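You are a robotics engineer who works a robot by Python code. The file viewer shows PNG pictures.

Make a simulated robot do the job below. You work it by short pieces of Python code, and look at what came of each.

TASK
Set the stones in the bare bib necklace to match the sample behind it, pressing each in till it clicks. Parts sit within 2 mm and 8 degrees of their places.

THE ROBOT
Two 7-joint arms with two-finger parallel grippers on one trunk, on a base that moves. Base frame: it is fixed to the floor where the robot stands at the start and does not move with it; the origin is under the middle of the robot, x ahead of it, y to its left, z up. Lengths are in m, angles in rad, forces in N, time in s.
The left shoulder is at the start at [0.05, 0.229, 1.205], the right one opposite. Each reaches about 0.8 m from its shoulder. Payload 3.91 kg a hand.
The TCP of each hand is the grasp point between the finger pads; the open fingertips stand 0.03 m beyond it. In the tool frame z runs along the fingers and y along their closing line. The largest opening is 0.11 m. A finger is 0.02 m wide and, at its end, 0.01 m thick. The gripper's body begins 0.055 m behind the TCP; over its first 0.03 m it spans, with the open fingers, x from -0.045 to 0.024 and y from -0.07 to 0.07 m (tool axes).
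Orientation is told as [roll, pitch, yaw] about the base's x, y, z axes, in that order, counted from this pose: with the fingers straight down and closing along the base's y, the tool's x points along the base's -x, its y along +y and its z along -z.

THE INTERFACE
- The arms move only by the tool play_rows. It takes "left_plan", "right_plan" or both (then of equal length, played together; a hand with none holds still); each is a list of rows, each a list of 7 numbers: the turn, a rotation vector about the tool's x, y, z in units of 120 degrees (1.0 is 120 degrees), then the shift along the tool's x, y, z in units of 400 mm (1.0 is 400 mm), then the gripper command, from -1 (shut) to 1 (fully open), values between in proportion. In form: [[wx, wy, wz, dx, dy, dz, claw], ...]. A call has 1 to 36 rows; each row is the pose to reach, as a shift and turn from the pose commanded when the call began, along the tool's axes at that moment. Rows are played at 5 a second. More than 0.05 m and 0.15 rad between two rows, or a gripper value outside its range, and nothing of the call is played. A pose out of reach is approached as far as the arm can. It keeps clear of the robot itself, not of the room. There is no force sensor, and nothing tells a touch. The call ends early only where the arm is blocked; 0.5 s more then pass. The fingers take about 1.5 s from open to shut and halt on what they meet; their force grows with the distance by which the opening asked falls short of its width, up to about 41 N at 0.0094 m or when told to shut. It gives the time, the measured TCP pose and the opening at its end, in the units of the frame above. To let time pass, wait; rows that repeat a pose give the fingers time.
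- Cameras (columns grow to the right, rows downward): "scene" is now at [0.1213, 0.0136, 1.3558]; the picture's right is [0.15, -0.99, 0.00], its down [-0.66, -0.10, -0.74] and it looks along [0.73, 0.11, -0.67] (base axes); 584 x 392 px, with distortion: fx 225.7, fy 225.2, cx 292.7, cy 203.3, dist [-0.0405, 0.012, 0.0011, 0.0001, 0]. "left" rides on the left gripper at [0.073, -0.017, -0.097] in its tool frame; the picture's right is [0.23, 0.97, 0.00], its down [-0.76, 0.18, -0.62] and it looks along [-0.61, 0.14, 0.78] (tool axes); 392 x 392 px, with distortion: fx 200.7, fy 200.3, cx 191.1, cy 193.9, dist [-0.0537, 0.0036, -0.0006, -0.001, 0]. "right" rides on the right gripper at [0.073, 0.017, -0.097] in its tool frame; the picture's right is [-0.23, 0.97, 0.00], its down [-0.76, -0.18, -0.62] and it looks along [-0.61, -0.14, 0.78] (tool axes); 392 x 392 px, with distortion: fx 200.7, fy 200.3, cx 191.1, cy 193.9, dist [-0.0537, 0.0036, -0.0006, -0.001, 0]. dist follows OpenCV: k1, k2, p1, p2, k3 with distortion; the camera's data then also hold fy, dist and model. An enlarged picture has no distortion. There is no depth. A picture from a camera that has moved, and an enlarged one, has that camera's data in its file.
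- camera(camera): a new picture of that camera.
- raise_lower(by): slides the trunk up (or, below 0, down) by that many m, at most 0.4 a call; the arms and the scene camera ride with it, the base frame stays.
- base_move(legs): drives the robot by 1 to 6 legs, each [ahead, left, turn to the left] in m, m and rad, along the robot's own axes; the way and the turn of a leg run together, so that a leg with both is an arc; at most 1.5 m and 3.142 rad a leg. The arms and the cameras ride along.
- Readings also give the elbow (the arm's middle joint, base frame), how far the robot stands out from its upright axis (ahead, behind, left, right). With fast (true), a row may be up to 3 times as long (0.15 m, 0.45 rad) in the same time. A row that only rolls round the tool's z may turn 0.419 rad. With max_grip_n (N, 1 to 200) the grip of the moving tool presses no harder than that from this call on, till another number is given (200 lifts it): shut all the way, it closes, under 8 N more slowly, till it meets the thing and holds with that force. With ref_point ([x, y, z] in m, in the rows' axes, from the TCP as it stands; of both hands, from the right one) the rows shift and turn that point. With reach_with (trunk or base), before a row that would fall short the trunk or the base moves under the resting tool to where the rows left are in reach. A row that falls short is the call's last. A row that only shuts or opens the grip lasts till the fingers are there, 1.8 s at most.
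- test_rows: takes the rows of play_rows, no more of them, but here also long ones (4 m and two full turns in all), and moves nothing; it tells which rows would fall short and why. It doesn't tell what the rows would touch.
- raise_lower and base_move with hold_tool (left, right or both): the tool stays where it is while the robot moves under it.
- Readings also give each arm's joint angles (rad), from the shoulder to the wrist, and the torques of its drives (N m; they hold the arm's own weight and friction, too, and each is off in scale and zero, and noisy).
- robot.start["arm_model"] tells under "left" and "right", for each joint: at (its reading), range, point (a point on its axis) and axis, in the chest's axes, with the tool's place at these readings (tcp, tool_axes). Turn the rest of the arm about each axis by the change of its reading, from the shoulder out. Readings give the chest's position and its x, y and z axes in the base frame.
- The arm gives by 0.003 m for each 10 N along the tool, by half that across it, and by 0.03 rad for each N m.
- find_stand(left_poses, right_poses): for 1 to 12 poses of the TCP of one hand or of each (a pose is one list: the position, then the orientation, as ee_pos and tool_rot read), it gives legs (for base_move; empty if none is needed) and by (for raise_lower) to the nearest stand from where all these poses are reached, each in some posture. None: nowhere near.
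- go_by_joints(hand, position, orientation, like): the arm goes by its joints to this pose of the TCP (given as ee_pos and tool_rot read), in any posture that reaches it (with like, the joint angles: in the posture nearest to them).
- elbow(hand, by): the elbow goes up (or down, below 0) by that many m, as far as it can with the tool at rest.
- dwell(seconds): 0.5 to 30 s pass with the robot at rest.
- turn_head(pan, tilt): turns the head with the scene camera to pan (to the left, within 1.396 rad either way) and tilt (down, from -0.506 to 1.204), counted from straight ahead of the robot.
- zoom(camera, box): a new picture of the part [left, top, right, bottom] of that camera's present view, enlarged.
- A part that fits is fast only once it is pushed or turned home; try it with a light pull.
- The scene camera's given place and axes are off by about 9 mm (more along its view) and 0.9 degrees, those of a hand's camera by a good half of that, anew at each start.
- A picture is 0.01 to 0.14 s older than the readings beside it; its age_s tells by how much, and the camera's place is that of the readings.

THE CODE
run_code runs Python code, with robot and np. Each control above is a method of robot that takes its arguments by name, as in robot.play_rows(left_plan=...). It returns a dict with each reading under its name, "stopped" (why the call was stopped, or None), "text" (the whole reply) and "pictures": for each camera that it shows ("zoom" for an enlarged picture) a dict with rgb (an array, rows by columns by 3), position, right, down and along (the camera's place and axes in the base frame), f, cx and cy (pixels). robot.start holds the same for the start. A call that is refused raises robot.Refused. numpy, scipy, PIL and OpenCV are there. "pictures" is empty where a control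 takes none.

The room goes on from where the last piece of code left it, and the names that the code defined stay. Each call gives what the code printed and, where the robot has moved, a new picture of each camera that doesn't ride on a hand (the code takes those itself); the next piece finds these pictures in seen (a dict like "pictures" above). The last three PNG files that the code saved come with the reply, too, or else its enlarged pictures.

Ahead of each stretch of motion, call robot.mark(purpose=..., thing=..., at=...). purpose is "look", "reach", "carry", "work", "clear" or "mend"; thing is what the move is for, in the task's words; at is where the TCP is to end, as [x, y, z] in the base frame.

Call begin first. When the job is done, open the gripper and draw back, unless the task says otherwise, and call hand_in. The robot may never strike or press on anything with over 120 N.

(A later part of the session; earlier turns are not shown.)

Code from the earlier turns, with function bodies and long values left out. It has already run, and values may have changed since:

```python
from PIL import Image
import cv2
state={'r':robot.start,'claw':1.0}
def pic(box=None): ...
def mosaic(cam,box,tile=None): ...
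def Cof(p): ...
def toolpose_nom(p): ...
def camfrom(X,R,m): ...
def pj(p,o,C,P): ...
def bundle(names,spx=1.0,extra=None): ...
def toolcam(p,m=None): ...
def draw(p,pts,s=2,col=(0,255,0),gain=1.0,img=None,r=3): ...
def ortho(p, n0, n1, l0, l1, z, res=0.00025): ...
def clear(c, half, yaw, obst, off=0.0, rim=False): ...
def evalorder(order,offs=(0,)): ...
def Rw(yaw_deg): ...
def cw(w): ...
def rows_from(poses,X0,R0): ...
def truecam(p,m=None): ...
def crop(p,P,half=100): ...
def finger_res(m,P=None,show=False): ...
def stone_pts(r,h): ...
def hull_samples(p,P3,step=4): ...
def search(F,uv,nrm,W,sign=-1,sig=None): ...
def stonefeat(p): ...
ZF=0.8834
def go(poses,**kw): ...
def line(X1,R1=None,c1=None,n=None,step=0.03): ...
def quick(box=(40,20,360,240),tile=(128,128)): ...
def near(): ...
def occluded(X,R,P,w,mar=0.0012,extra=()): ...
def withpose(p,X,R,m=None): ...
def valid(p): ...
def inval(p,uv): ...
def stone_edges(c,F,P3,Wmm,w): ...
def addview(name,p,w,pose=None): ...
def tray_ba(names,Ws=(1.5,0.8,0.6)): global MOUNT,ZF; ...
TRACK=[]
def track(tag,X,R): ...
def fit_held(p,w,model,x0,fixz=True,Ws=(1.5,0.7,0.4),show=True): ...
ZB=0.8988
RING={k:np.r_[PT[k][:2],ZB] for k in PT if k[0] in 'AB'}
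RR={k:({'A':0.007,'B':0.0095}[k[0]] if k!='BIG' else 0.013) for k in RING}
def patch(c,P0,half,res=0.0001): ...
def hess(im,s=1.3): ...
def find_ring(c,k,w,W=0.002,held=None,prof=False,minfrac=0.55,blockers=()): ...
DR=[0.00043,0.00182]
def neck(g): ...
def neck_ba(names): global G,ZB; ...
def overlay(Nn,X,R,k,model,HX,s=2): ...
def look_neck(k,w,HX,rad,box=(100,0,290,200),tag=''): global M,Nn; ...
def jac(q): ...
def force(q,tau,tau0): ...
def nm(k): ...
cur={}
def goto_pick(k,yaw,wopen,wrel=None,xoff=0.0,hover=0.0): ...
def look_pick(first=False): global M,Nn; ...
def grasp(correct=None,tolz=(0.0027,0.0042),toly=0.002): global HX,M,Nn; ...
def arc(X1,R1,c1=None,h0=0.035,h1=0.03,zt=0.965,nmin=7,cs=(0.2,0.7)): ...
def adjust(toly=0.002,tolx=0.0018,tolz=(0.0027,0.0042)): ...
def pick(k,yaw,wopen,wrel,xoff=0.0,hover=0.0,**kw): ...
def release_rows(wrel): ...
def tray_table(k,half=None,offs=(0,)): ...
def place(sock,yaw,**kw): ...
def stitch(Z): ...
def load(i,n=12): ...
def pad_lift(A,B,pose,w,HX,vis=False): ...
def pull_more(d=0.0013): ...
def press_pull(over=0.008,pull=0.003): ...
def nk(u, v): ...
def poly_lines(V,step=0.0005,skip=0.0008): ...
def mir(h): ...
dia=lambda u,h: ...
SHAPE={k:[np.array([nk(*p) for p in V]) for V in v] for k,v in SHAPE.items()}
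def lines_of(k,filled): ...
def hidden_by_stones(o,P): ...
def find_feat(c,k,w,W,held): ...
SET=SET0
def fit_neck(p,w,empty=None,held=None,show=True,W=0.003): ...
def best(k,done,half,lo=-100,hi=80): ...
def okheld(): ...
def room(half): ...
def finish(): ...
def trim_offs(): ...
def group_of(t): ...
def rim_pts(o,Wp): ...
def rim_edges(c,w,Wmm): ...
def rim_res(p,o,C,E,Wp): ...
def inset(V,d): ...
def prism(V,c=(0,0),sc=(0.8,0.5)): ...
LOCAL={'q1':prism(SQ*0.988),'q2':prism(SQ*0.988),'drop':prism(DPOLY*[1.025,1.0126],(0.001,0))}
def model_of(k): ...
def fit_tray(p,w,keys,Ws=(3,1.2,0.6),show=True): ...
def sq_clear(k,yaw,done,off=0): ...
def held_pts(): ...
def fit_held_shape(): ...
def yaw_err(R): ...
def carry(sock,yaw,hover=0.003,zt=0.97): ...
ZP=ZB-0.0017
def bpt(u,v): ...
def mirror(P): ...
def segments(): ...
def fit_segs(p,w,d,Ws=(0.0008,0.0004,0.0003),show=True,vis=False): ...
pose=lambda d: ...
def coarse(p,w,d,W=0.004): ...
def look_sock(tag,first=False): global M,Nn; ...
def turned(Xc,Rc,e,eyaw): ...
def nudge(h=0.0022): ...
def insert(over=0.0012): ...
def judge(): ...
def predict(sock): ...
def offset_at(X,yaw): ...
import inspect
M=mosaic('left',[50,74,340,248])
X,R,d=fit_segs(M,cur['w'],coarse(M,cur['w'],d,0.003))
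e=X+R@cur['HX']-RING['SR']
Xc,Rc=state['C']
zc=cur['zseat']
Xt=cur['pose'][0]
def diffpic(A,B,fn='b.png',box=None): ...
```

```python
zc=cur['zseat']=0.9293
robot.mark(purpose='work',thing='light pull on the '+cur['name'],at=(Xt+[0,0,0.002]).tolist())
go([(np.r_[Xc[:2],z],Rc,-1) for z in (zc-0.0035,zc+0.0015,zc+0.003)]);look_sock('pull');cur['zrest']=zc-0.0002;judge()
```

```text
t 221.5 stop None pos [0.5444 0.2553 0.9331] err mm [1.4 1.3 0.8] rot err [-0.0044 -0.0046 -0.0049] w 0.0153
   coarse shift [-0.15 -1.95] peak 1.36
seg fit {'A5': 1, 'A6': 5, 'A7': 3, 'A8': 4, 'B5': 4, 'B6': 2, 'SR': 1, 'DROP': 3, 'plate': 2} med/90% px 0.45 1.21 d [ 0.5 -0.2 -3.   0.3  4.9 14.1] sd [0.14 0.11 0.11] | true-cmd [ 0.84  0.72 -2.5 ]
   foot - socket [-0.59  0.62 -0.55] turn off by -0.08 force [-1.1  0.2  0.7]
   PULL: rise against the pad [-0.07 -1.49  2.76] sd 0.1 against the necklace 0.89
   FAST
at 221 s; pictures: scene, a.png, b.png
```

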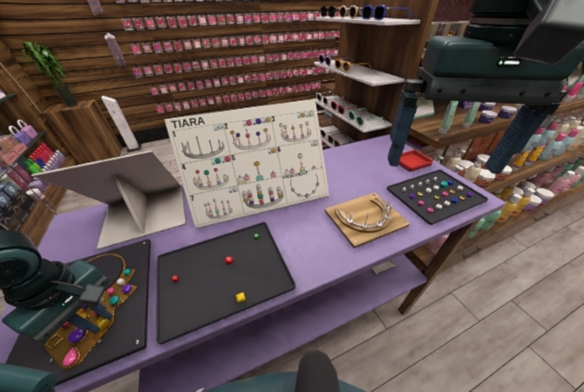

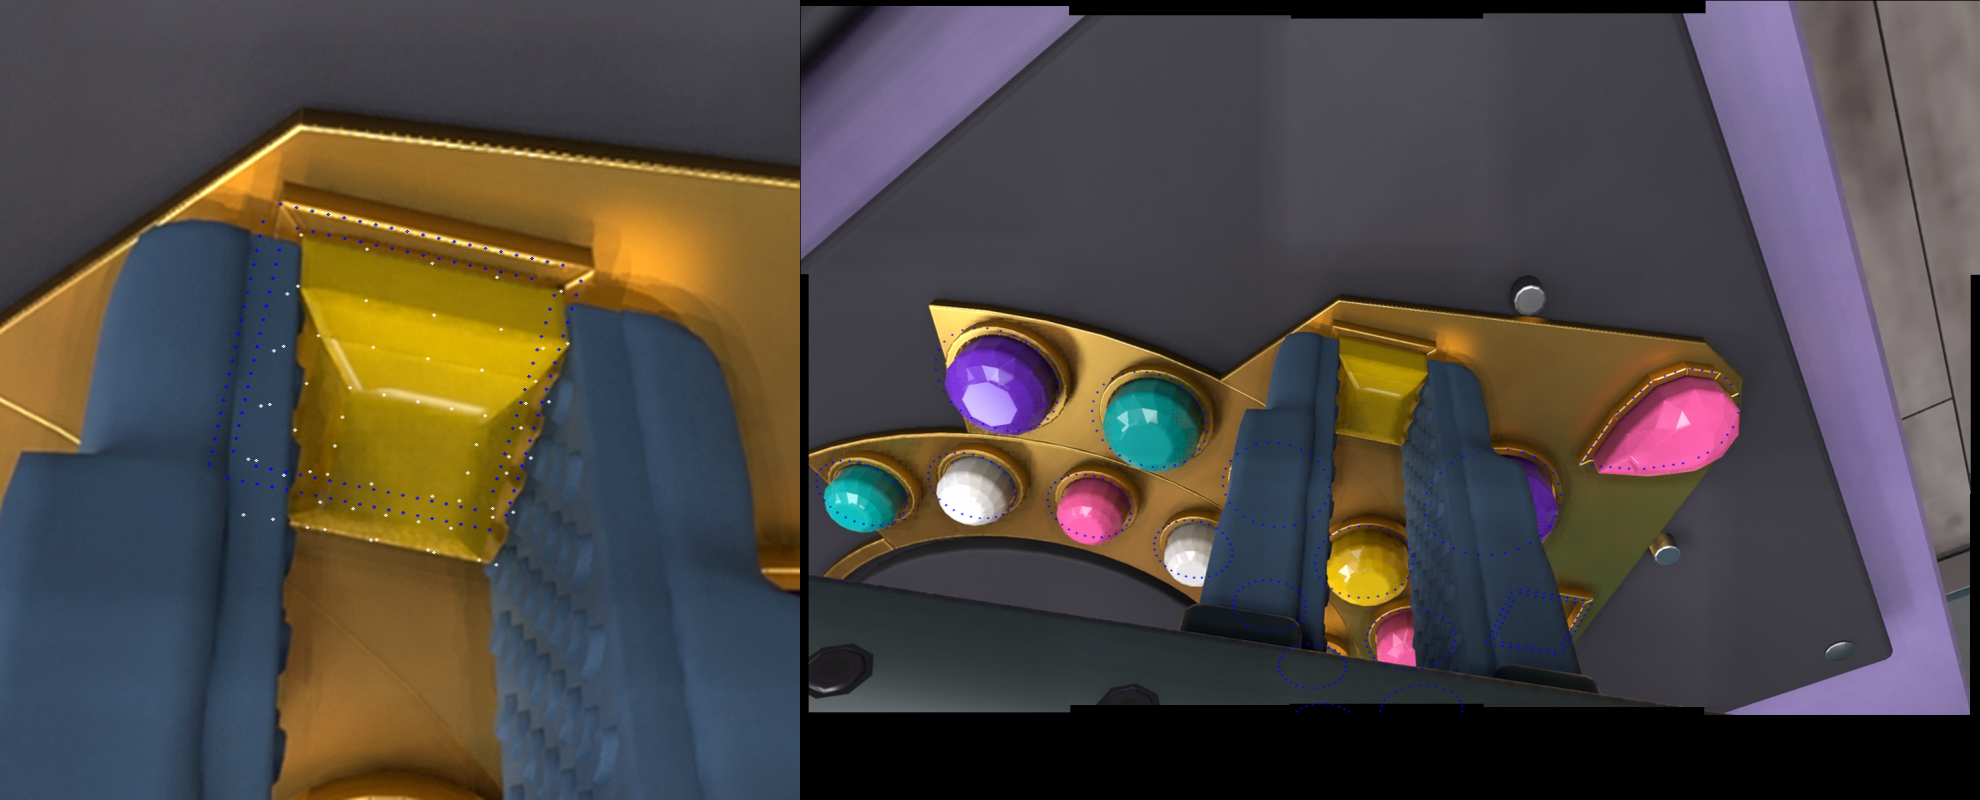

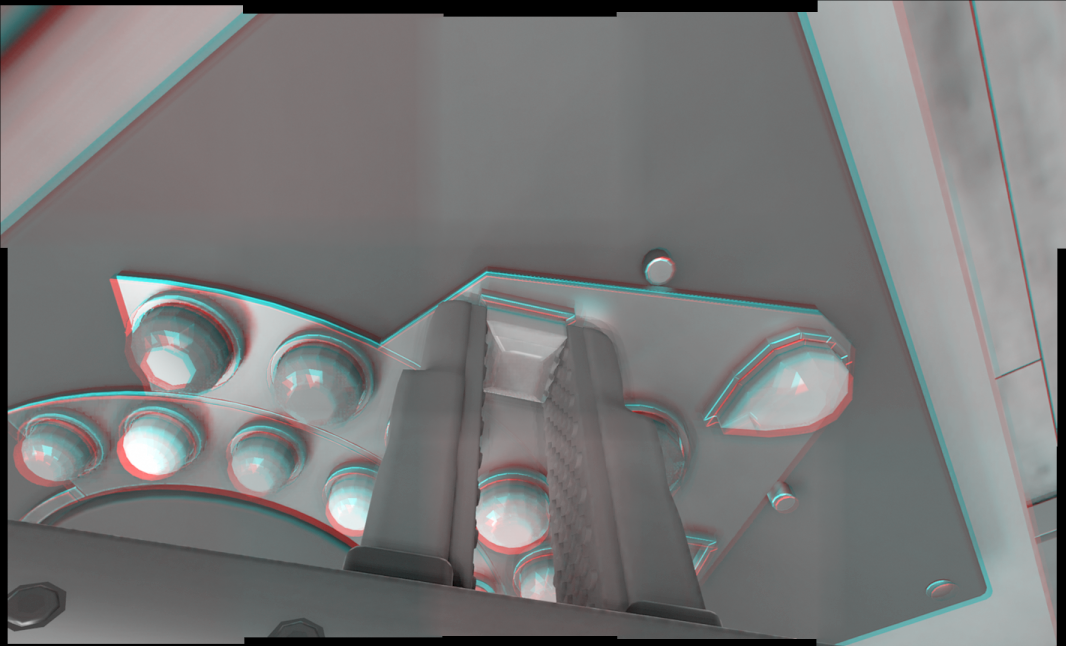

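```python
SET.pop('SR',None)
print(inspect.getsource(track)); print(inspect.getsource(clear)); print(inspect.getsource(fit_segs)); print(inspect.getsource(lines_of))
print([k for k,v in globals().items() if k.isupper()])
print(np.unique(np.abs(LOCAL['q2']).round(4),axis=0)*1000)
```

```text
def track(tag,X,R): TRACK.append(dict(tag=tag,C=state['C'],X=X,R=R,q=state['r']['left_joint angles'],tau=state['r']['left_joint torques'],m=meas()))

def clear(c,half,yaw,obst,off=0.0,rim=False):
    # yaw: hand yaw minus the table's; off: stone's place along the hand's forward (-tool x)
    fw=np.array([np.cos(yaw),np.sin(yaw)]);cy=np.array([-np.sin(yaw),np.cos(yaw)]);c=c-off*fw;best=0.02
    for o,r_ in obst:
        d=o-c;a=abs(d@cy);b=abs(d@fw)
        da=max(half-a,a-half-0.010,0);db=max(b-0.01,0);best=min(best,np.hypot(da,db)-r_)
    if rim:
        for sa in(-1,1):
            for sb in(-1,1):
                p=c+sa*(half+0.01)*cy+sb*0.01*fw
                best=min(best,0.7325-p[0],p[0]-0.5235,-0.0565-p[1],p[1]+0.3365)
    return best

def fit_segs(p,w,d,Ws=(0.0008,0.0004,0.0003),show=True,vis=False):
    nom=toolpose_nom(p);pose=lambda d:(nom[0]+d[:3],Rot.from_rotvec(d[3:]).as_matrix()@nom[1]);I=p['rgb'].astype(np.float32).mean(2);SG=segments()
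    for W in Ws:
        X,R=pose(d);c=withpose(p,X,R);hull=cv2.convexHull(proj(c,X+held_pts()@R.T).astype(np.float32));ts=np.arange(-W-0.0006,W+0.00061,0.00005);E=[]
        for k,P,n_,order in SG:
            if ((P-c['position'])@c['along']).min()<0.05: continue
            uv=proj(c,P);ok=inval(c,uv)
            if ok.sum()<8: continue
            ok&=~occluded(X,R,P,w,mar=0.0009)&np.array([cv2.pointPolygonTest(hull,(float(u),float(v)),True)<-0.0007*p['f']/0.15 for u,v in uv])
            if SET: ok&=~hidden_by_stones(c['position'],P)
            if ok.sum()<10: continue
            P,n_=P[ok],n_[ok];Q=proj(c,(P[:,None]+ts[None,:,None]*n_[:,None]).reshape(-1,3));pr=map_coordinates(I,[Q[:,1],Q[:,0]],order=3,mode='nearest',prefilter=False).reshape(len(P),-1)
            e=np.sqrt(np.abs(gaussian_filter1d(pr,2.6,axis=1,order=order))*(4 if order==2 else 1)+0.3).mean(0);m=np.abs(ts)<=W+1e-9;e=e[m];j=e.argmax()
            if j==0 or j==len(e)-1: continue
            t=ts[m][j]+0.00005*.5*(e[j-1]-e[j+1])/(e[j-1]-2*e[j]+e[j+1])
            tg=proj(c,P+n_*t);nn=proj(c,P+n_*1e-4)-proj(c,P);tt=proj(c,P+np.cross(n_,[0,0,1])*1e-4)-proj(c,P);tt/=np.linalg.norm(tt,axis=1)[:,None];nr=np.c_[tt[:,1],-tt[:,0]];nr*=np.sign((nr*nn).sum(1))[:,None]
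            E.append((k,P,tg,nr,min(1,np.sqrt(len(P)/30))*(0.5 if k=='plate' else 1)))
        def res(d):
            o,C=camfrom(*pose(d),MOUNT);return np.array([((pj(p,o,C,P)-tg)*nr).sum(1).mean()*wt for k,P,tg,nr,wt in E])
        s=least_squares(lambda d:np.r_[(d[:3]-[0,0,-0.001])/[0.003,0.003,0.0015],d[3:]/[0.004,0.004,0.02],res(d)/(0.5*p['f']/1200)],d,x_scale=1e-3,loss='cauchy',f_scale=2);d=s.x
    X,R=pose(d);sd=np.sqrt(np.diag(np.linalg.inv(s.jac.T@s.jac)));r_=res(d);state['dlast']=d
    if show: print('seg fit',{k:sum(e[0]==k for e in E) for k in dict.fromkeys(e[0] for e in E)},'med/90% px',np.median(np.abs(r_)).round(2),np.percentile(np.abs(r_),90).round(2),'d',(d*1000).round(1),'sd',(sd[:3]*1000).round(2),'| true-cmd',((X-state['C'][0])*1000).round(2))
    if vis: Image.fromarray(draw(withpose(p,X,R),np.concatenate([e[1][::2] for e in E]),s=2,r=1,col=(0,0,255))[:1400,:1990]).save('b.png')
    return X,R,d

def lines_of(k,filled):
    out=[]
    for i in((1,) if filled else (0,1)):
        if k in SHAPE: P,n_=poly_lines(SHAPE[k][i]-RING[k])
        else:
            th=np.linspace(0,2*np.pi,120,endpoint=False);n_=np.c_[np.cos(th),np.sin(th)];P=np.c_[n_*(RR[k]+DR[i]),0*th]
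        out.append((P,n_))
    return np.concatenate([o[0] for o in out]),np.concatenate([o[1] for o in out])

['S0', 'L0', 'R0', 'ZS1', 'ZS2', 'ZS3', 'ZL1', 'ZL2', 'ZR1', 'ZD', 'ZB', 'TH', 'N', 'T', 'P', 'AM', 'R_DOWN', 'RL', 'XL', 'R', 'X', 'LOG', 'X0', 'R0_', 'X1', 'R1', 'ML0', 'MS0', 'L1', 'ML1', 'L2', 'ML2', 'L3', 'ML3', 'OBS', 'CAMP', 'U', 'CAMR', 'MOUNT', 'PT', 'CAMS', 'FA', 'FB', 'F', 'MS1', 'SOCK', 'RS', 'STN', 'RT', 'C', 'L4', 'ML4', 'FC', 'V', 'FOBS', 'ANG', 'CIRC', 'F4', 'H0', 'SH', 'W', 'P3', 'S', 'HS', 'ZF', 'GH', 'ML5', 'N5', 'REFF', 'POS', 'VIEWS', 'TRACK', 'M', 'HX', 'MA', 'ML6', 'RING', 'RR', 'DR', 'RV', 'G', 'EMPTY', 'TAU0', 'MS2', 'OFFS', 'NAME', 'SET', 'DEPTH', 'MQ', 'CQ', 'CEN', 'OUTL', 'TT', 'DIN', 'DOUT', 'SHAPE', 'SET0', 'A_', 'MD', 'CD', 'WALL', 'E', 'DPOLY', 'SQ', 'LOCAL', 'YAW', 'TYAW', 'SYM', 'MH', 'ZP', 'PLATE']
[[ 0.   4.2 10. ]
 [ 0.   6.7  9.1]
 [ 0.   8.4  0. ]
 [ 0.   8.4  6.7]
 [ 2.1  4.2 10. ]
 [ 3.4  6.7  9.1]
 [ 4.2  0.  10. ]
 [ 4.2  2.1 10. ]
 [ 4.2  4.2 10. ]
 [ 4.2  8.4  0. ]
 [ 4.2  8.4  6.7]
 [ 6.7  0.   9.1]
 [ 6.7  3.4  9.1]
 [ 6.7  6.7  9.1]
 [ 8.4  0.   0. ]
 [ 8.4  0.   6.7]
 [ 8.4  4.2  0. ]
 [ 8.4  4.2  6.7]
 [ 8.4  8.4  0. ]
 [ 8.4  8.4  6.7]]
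at 221 s; pictures: none, as the robot has not moved
```

```python
for t in TRACK:
    tag=t['tag']
    if tag.startswith(('touch','press','pull')):
        k=[s for s in RING if tag.endswith(s)][0]
        print(tag.ljust(10),'TCP over bezel',((t['X'][2]-RING[k][2])*1000).round(2),'meas z',(t['m'][0][2]*1000).round(2),'cmd',(t['C'][0][2]*1000).round(2))
    if tag.startswith('closed'):
        print('   ',tag,'TCP over tray floor',((t['X'][2]-ZF)*1000).round(2),'meas',((t['m'][0][2]-ZF)*1000).round(2))
print(ZP,ZB,RR,DR)
for k in('SL','SR'):
    for s in SHAPE[k]: print(k,(np.linalg.norm(np.diff(np.r_[s,s[:1]],axis=0),axis=1)*1000).round(2))
```

```text
closed TCP over tray floor 33.62 meas 35.8
touchA0    TCP over bezel 31.94 meas z 930.7 cmd 928.51
pressA0    TCP over bezel 31.96 meas z 930.6 cmd 922.01
pullA0     TCP over bezel 32.16 meas z 932.5 cmd 932.01
    closedw2 TCP over tray floor 34.06 meas 36.1
touchA1    TCP over bezel 32.42 meas z 930.7 cmd 929.1
pullA1     TCP over bezel 32.5 meas z 932.8 cmd 932.3
    closedps1 TCP over tray floor 33.45 meas 34.5
touchA2    TCP over bezel 31.97 meas z 931.0 cmd 929.14
pullA2     TCP over bezel 32.29 meas z 932.6 cmd 932.84
    closedw1 TCP over tray floor 35.69 meas 35.5
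    closedw1 TCP over tray floor 33.63 meas 34.1
touchA3    TCP over bezel 31.99 meas z 931.7 cmd 929.47
pullA3     TCP over bezel 32.2 meas z 933.3 cmd 933.17
    closedts2 TCP over tray floor 33.33 meas 33.0
touchA8    TCP over bezel 31.89 meas z 930.5 cmd 930.11
pullA8     TCP over bezel 32.44 meas z 934.8 cmd 933.81
    closedw3 TCP over tray floor 33.69 meas 34.9
touchA7    TCP over bezel 32.13 meas z 931.1 cmd 929.06
pullA7     TCP over bezel 32.07 meas z 931.1 cmd 932.26
    closedps2 TCP over tray floor 34.25 meas 34.9
touchA6    TCP over bezel 32.48 meas z 931.9 cmd 929.11
pullA6     TCP over bezel 32.65 meas z 933.3 cmd 932.71
    closedw4 TCP over tray floor 32.74 meas 33.5
touchA5    TCP over bezel 31.47 meas z 931.1 cmd 928.33
pullA5     TCP over bezel 31.57 meas z 930.5 cmd 931.93
pull2A5    TCP over bezel 31.58 meas z 932.4 cmd 933.23
    closedvs TCP over tray floor 33.4 meas 34.2
touchA4    TCP over bezel 31.95 meas z 930.9 cmd 929.0
pullA4     TCP over bezel 32.19 meas z 931.9 cmd 933.2
    closedv2 TCP over tray floor 33.23 meas 34.2
touchB6    TCP over bezel 32.06 meas z 930.6 cmd 928.82
pullB6     TCP over bezel 32.31 meas z 932.5 cmd 933.02
    closedt2 TCP over tray floor 33.17 meas 34.3
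touchB5    TCP over bezel 31.59 meas z 931.1 cmd 928.75
pullB5     TCP over bezel 32.03 meas z 934.7 cmd 932.95
    closedp2 TCP over tray floor 32.89 meas 33.6
touchB4    TCP over bezel 31.26 meas z 931.2 cmd 928.49
pullB4     TCP over bezel 31.19 meas z 929.6 cmd 932.29
pull2B4    TCP over bezel 31.15 meas z 932.1 cmd 933.59
    closedy TCP over tray floor 33.28 meas 33.9
touchB3    TCP over bezel 31.67 meas z 931.1 cmd 928.85
pullB3     TCP over bezel 31.67 meas z 931.4 cmd 933.05
    closedp1 TCP over tray floor 34.13 meas 35.2
touchB2    TCP over bezel 32.07 meas z 930.5 cmd 929.7
pullB2     TCP over bezel 32.02 meas z 931.6 cmd 933.9
    closedt1 TCP over tray floor 33.57 meas 34.3
touchB1    TCP over bezel 31.85 meas z 930.5 cmd 928.36
pullB1     TCP over bezel 31.95 meas z 932.8 cmd 932.56
    closedv1 TCP over tray floor 33.86 meas 34.6
touchB0    TCP over bezel 31.86 meas z 931.5 cmd 929.45
pullB0     TCP over bezel 32.33 meas z 933.4 cmd 933.65
    closeddrop TCP over tray floor 33.11 meas 34.3
touchDROP  TCP over bezel 31.46 meas z 930.5 cmd 928.71
pullDROP   TCP over bezel 31.94 meas z 931.9 cmd 932.91
    closedvL TCP over tray floor 32.94 meas 33.7
touchBIG   TCP over bezel 31.32 meas z 931.2 cmd 928.53
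pullBIG    TCP over bezel 31.34 meas z 932.1 cmd 932.73
    closedq2 TCP over tray floor 32.67 meas 33.6
touchSR    TCP over bezel 31.49 meas z 929.3 cmd 928.25
pullSR     TCP over bezel 32.88 meas z 932.5 cmd 932.45
touchSR    TCP over bezel 31.23 meas z 929.7 cmd 926.96
pressSR    TCP over bezel 31.75 meas z 929.6 cmd 918.46
pullSR     TCP over bezel 32.11 meas z 933.1 cmd 932.3
0.8959919588411813 0.8976919588411814 {'A0': 0.007, 'A1': 0.007, 'A2': 0.007, 'A3': 0.007, 'A4': 0.007, 'A5': 0.007, 'A6': 0.007, 'A7': 0.007, 'A8': 0.007, 'B0': 0.0095, 'B1': 0.0095, 'B2': 0.0095, 'B3': 0.0095, 'B4': 0.0095, 'B5': 0.0095, 'B6': 0.0095, 'BIG': 0.013, 'SL': 0.0115, 'SR': 0.0115, 'DROP': 0.012} [0.00043, 0.00182]
SL [17.5 17.5 17.5 17.5]
SL [20.2 20.2 20.2 20.2]
SR [17.5 17.5 17.5 17.5]
SR [20.2 20.2 20.2 20.2]
at 221 s; pictures: none, as the robot has not moved
```

```python
M=mosaic('left',[50,74,340,248]);nom=toolpose_nom(M)
d=np.array([0.8,-1.8,-0.5,2,7,16])*1e-3
X,R,d=fit_segs(M,cur['w'],coarse(M,cur['w'],d,0.003))
e=X+R@cur['HX']-RING['SR'];print(e*1000,np.degrees(yaw_err(R)), (X-state['C'][0])*1000)
cur['e']=e;cur['pose']=(X,R);cur['eyaw']=yaw_err(R);cur['Cprev']=state['C'][0].copy();state['dlast']=d.copy()
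Xc,Rc=state['C']
robot.mark(purpose='mend',thing='lift the freed yellow square clear of its socket',at=(X+[0,0,0.001]).tolist())
go([(Xc+[0,0,z],Rc,-1) for z in (0.012,0.026,0.03,0.02,0.007,0.001)])
look_sock('low')
```

```text
coarse shift [-0.3  -0.15] peak 1.69
seg fit {'A5': 2, 'A6': 4, 'A7': 3, 'A8': 3, 'B3': 1, 'B5': 5, 'B6': 4, 'SR': 1, 'DROP': 2, 'plate': 6} med/90% px 0.26 0.75 d [ 0.9 -1.6 -0.6  2.2  3.5 13.8] sd [0.1  0.11 0.13] | true-cmd [ 1.22 -0.68 -0.1 ]
[-0.1709 -0.7244  1.8407] -0.09545886339753247 [ 1.215  -0.6799 -0.0998]
t 223.3 stop None pos [0.5458 0.2545 0.9324] err mm [ 2.8  0.5 -0.9] rot err [-0.0044 -0.0046 -0.0049] w 0.0153
   coarse shift [ 0.15 -0.15] peak 1.51
seg fit {'A5': 2, 'A6': 5, 'A7': 4, 'A8': 2, 'B5': 5, 'B6': 5, 'BIG': 1, 'DROP': 4, 'plate': 10} med/90% px 0.43 1.04 d [ 0.5 -0.8 -0.6  2.  10.  13.1] sd [0.1  0.09 0.1 ] | true-cmd [ 2.14 -0.16 -1.2 ]
   foot - socket [ 0.55 -0.2   1.75] turn off by -0.15 force [-0.1  0.7  0.6]
at 223 s; pictures: scene, a.png
```

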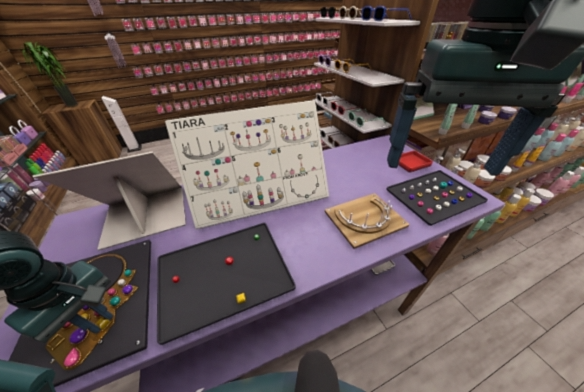

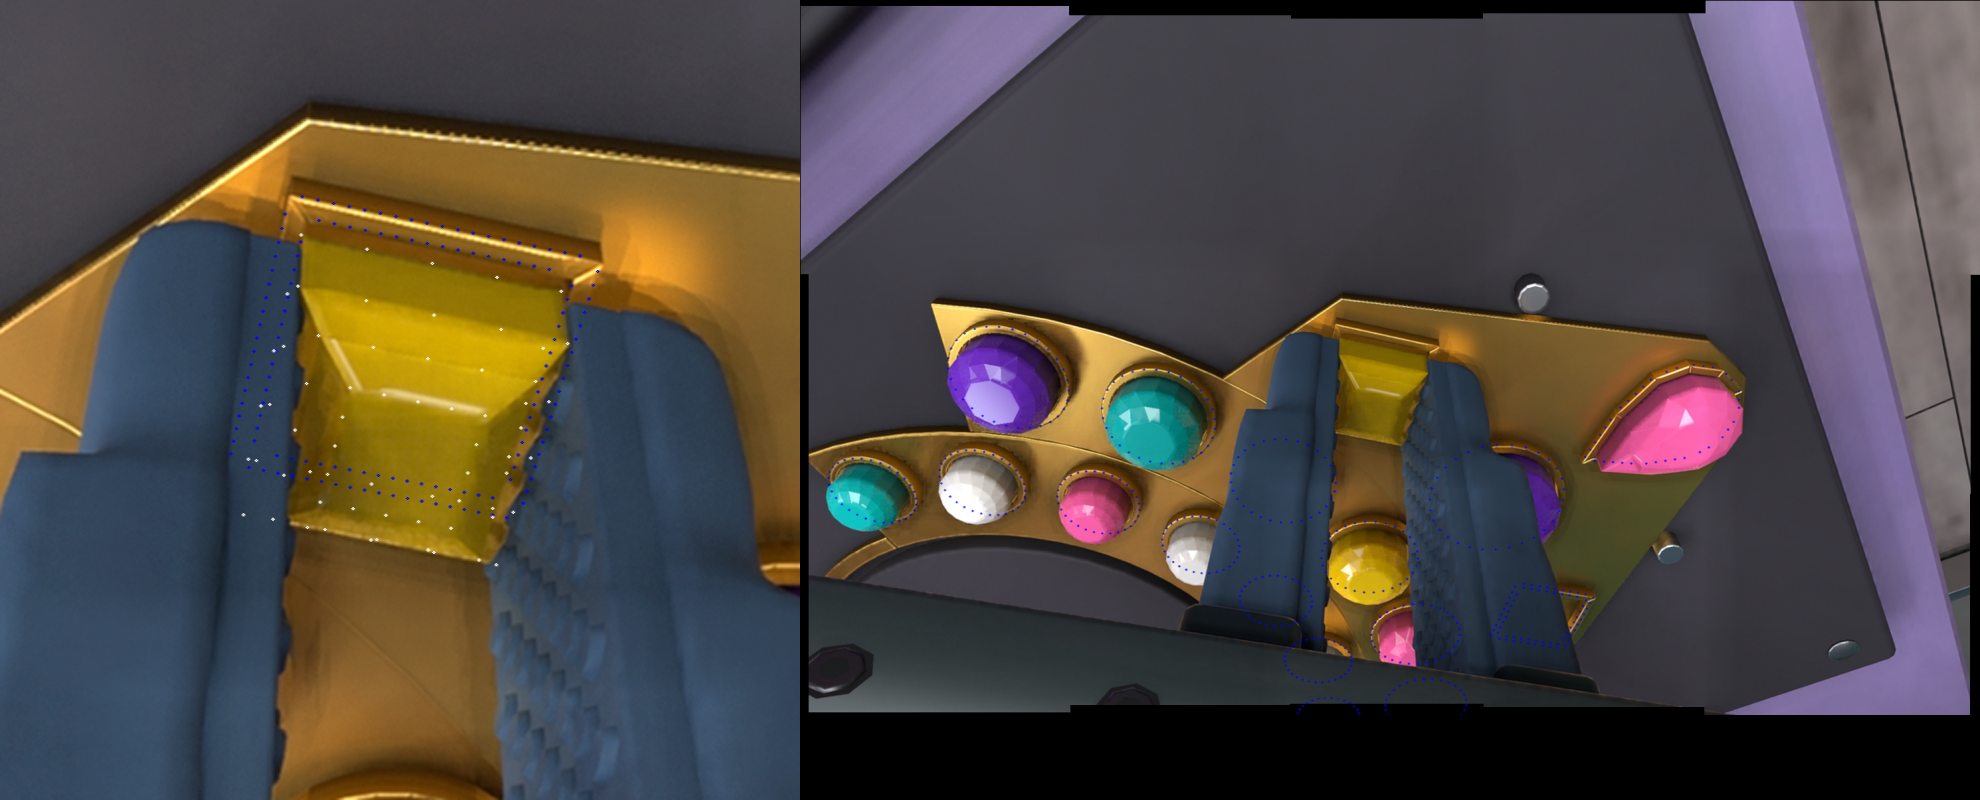

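```python
insert(over=0.0008)
Mtouch=M
Ztouch=pic([150,135,235,200])
print(cur['zseat'],state['C'][0])
```

```text
t 224.1 stop None pos [0.5452 0.254  0.9314] err mm [ 2.7 -0.2  2.7] rot err [-0.0025 -0.0054 -0.0049] w 0.0153
   coarse shift [-0.15 -0.45] peak 1.56
seg fit {'A5': 2, 'A6': 4, 'A7': 3, 'A8': 4, 'B3': 1, 'B5': 5, 'B6': 5, 'BIG': 1, 'SR': 1, 'DROP': 1, 'plate': 11} med/90% px 0.37 0.88 d [ 0.8 -0.3 -0.8  2.4 13.9 12.5] sd [0.12 0.09 0.12] | true-cmd [ 2.43 -0.15  0.61]
   foot - socket [ 0.17  0.06 -1.09] turn off by -0.19 force [ 0.4 -0.8 -4.2]
0.9294572579573667 [0.5425 0.2542 0.9287]
at 224 s; pictures: scene, a.png
```

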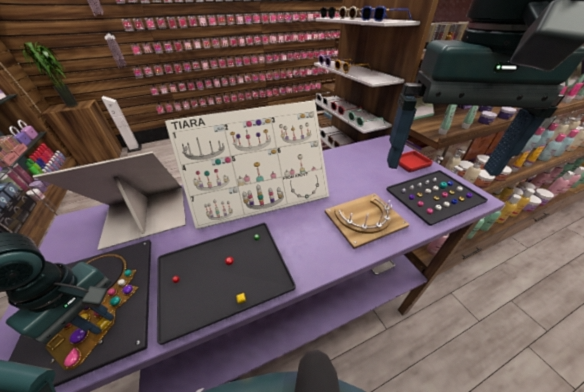

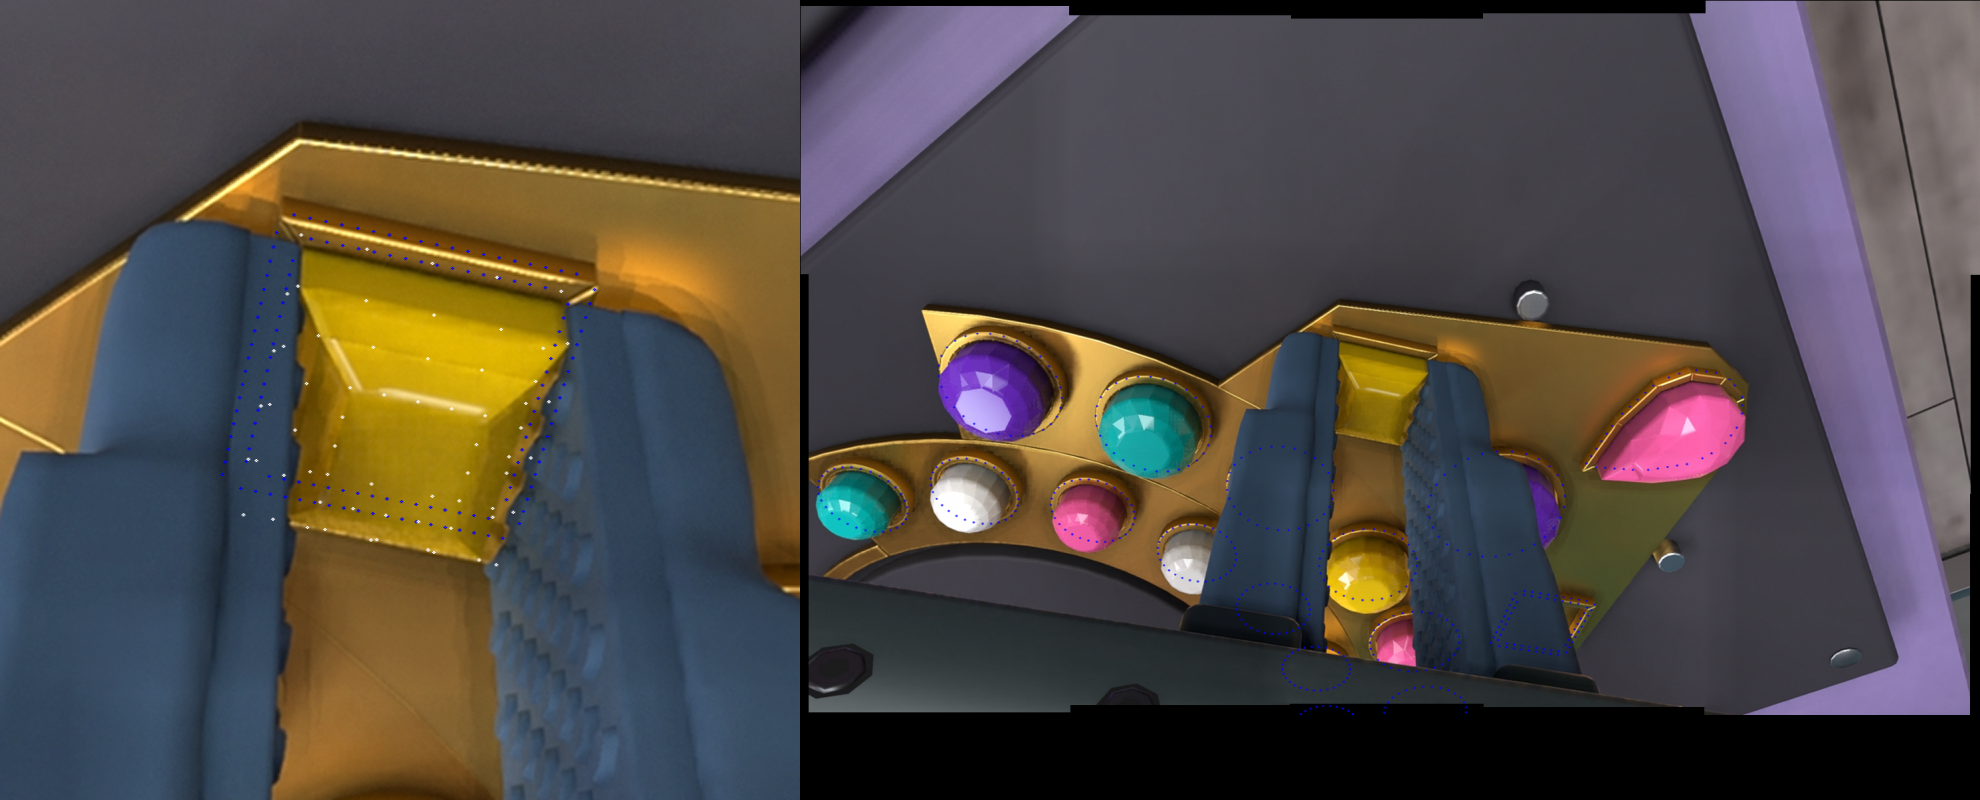

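```python
Xc,Rc=state['C']
robot.mark(purpose='mend',thing='take the yellow square higher up',at=(cur['pose'][0]+[0,0,0.0013]).tolist())
r=go([(Xc,Rc,cw(0.0205))])
Zopen=pic([150,135,235,200])
print(Ztouch['rgb'].shape)
g=lambda m:cv2.cvtColor(m['rgb'],cv2.COLOR_RGB2GRAY)
im=np.hstack([Ztouch['rgb'],Zopen['rgb'],np.dstack([g(Ztouch),g(Zopen),g(Zopen)])])
Image.fromarray(cv2.resize(im,None,fx=1.6,fy=1.6,interpolation=cv2.INTER_CUBIC)).save('z.png')
```

```text
t 224.6 stop None pos [0.5452 0.2539 0.9314] err mm [ 2.7 -0.3  2.7] rot err [ 0.0001 -0.0045 -0.0039] w 0.0205
(392, 392, 3)
at 225 s; pictures: scene, z.png
```

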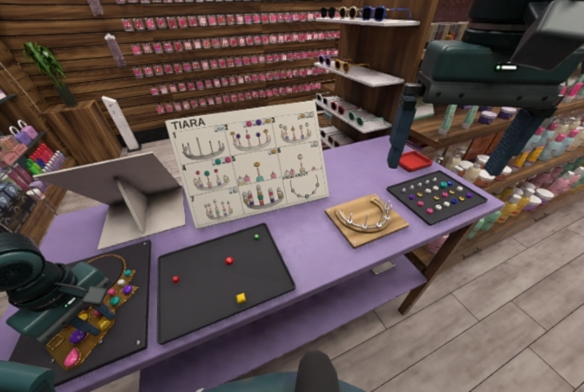

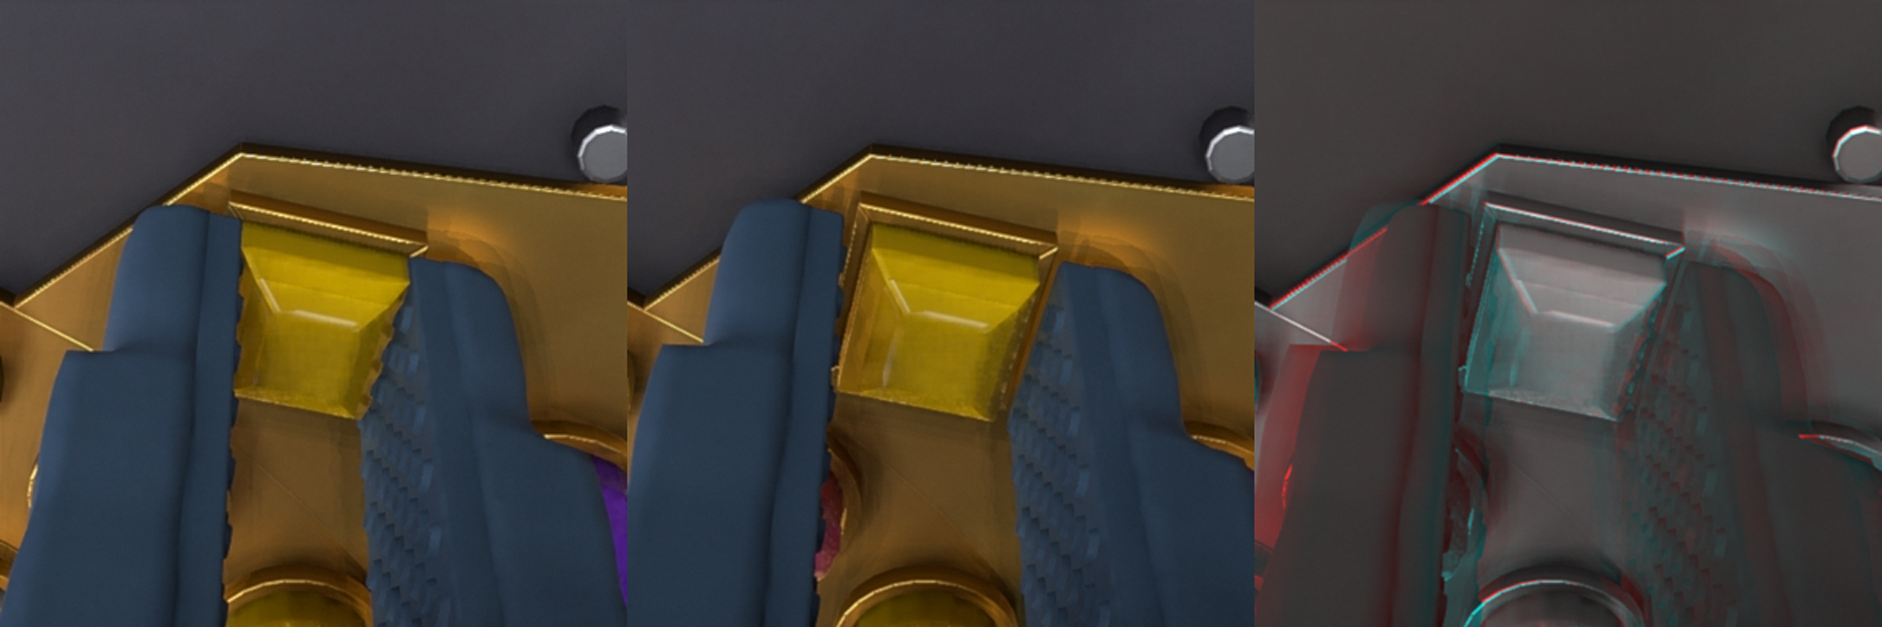

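```python
Xc,Rc=state['C']
X1=np.r_[Xc[:2],0.9295+0.0016]
r=go([(X1,Rc,cw(0.0205)),(X1,Rc,-1)]);cur['w']=r['left_grip_width']
M=mosaic('left',[50,74,340,248]);nom=toolpose_nom(M)
d=state['dlast'].copy()
X,R,d=fit_segs(M,cur['w'],coarse(M,cur['w'],d,0.003))
e=X+R@cur['HX']-RING['SR'];print('with the old grip the foot would be at',e*1000,np.degrees(yaw_err(R)), (X-state['C'][0])*1000)
Zcl=pic([150,135,235,200])
im=np.hstack([Ztouch['rgb'],Zcl['rgb'],np.dstack([g(Ztouch),g(Zcl),g(Zcl)])])
Image.fromarray(cv2.resize(im,None,fx=1.6,fy=1.6,interpolation=cv2.INTER_CUBIC)).save('z.png')
```

```text
t 225.3 stop None pos [0.5444 0.2541 0.9304] err mm [ 1.9 -0.1 -0.7] rot err [ 0.0001 -0.0045 -0.0039] w 0.0154
   coarse shift [-0.75  0.  ] peak 1.62
seg fit {'A5': 2, 'A6': 4, 'A7': 3, 'A8': 3, 'B3': 1, 'B5': 5, 'B6': 5, 'BIG': 1, 'DROP': 3, 'plate': 11} med/90% px 0.3 1.01 d [ 0.9 -0.2 -0.6  1.1  5.2  7.6] sd [0.1  0.09 0.1 ] | true-cmd [ 1.87 -0.36 -0.77]
with the old grip the foot would be at [-0.1278 -0.1267 -0.035 ] -0.427775594905125 [ 1.8746 -0.3643 -0.7746]
at 225 s; pictures: scene, z.png
```

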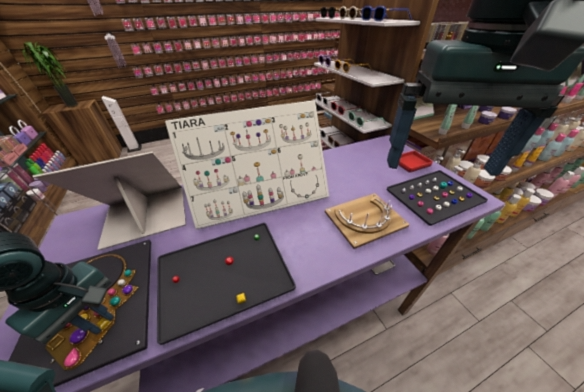

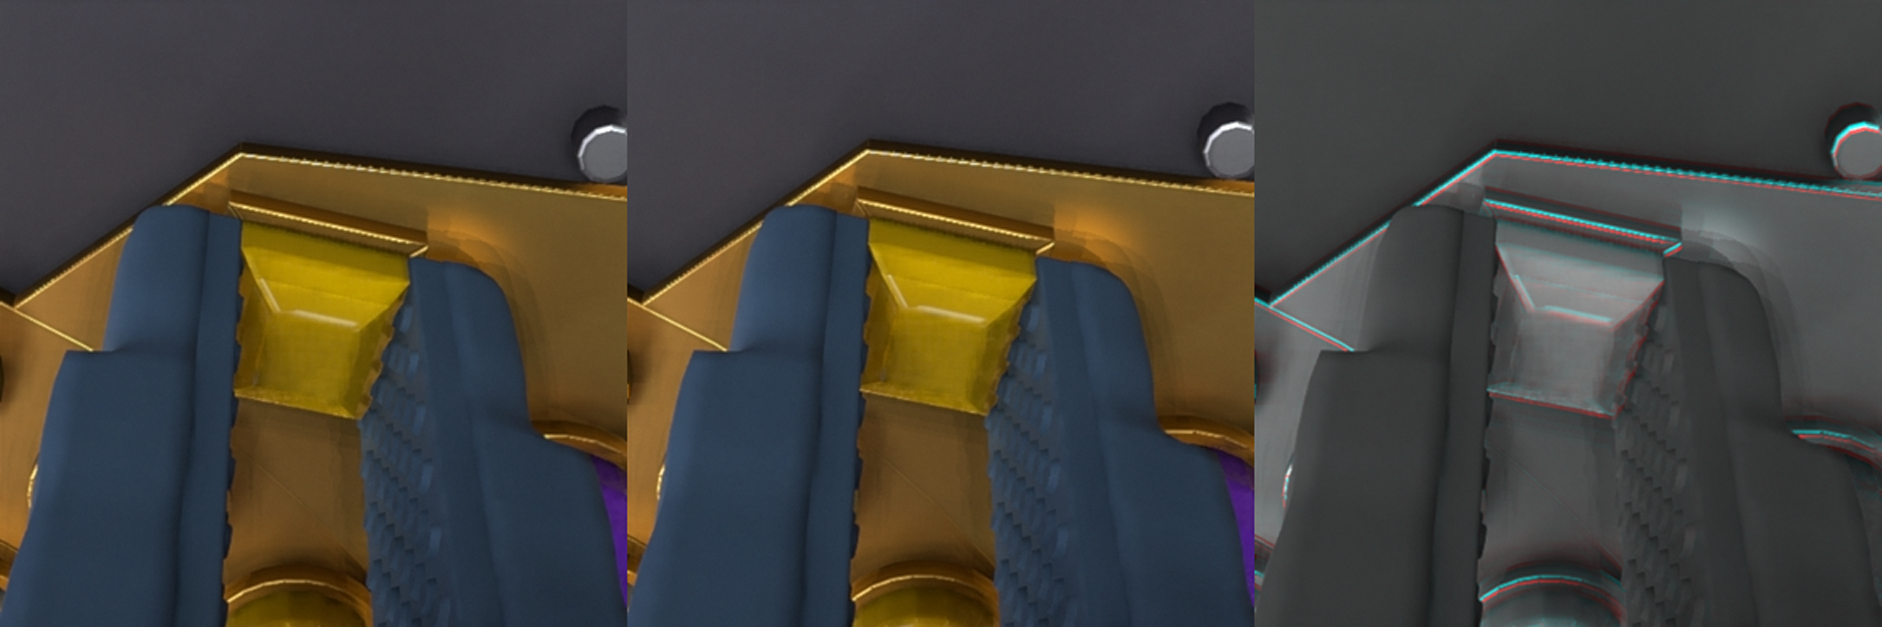

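```python
cur['HX']=cur['HX']+[0,0,0.0011];cur['pose']=(X,R);cur['e']=X+R@cur['HX']-RING['SR'];cur['Cprev']=state['C'][0].copy();cur['zseat']=0.9304
def press_pull2(over=0.0105,pull=0.003):
    global Zt,Zp
    Xc,Rc=state['C'];zc=cur['zseat'];cur['touch']=(M,cur['pose'],cur['e'].copy());Xt=cur['pose'][0];Zt=pic([150,135,235,200])
    robot.mark(purpose='work',thing='press the '+cur['name']+' till it clicks, then a light pull',at=(Xt+[0,0,0.0015]).tolist())
    zs=(zc-over*0.6,zc-over,zc-over,zc-over,zc-over*0.4,zc+pull*0.5,zc+pull)
    go([(np.r_[Xc[:2],z],Rc,-1) for z in zs]);look_sock('pull');cur['zrest']=zc-0.0002;judge();SET.pop(cur['sock'],None)
    Zp=pic([150,135,235,200])
    im=np.hstack([Zt['rgb'],Zp['rgb'],np.dstack([g(Zt),g(Zp),g(Zp)])])
    Image.fromarray(cv2.resize(im,None,fx=1.6,fy=1.6,interpolation=cv2.INTER_CUBIC)).save('z.png')
press_pull2()
```

```text
t 227.2 stop None pos [0.5432 0.2538 0.9326] err mm [ 0.7 -0.4 -0.8] rot err [ 0.0001 -0.0045 -0.0039] w 0.0154
   coarse shift [ 0.3  -0.45] peak 1.33
seg fit {'A5': 1, 'A6': 3, 'A7': 3, 'A8': 3, 'B2': 1, 'B3': 1, 'B5': 4, 'B6': 2, 'SR': 1, 'DROP': 3, 'plate': 9} med/90% px 0.43 1.23 d [ -0.7   0.3  -1.2 -11.4  -5.2  -6.2] sd [0.14 0.13 0.12] | true-cmd [ 0.16  0.94 -1.55]
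   foot - socket [-1.49  0.79  0.39] turn off by -1.23 force [-2.2  1.4  5.3]
   PULL: rise against the pad [-0.09  0.71  2.53] sd 0.1 against the necklace 1.53
   NOT PROVEN
at 227 s; pictures: scene, a.png, b.png, z.png
```

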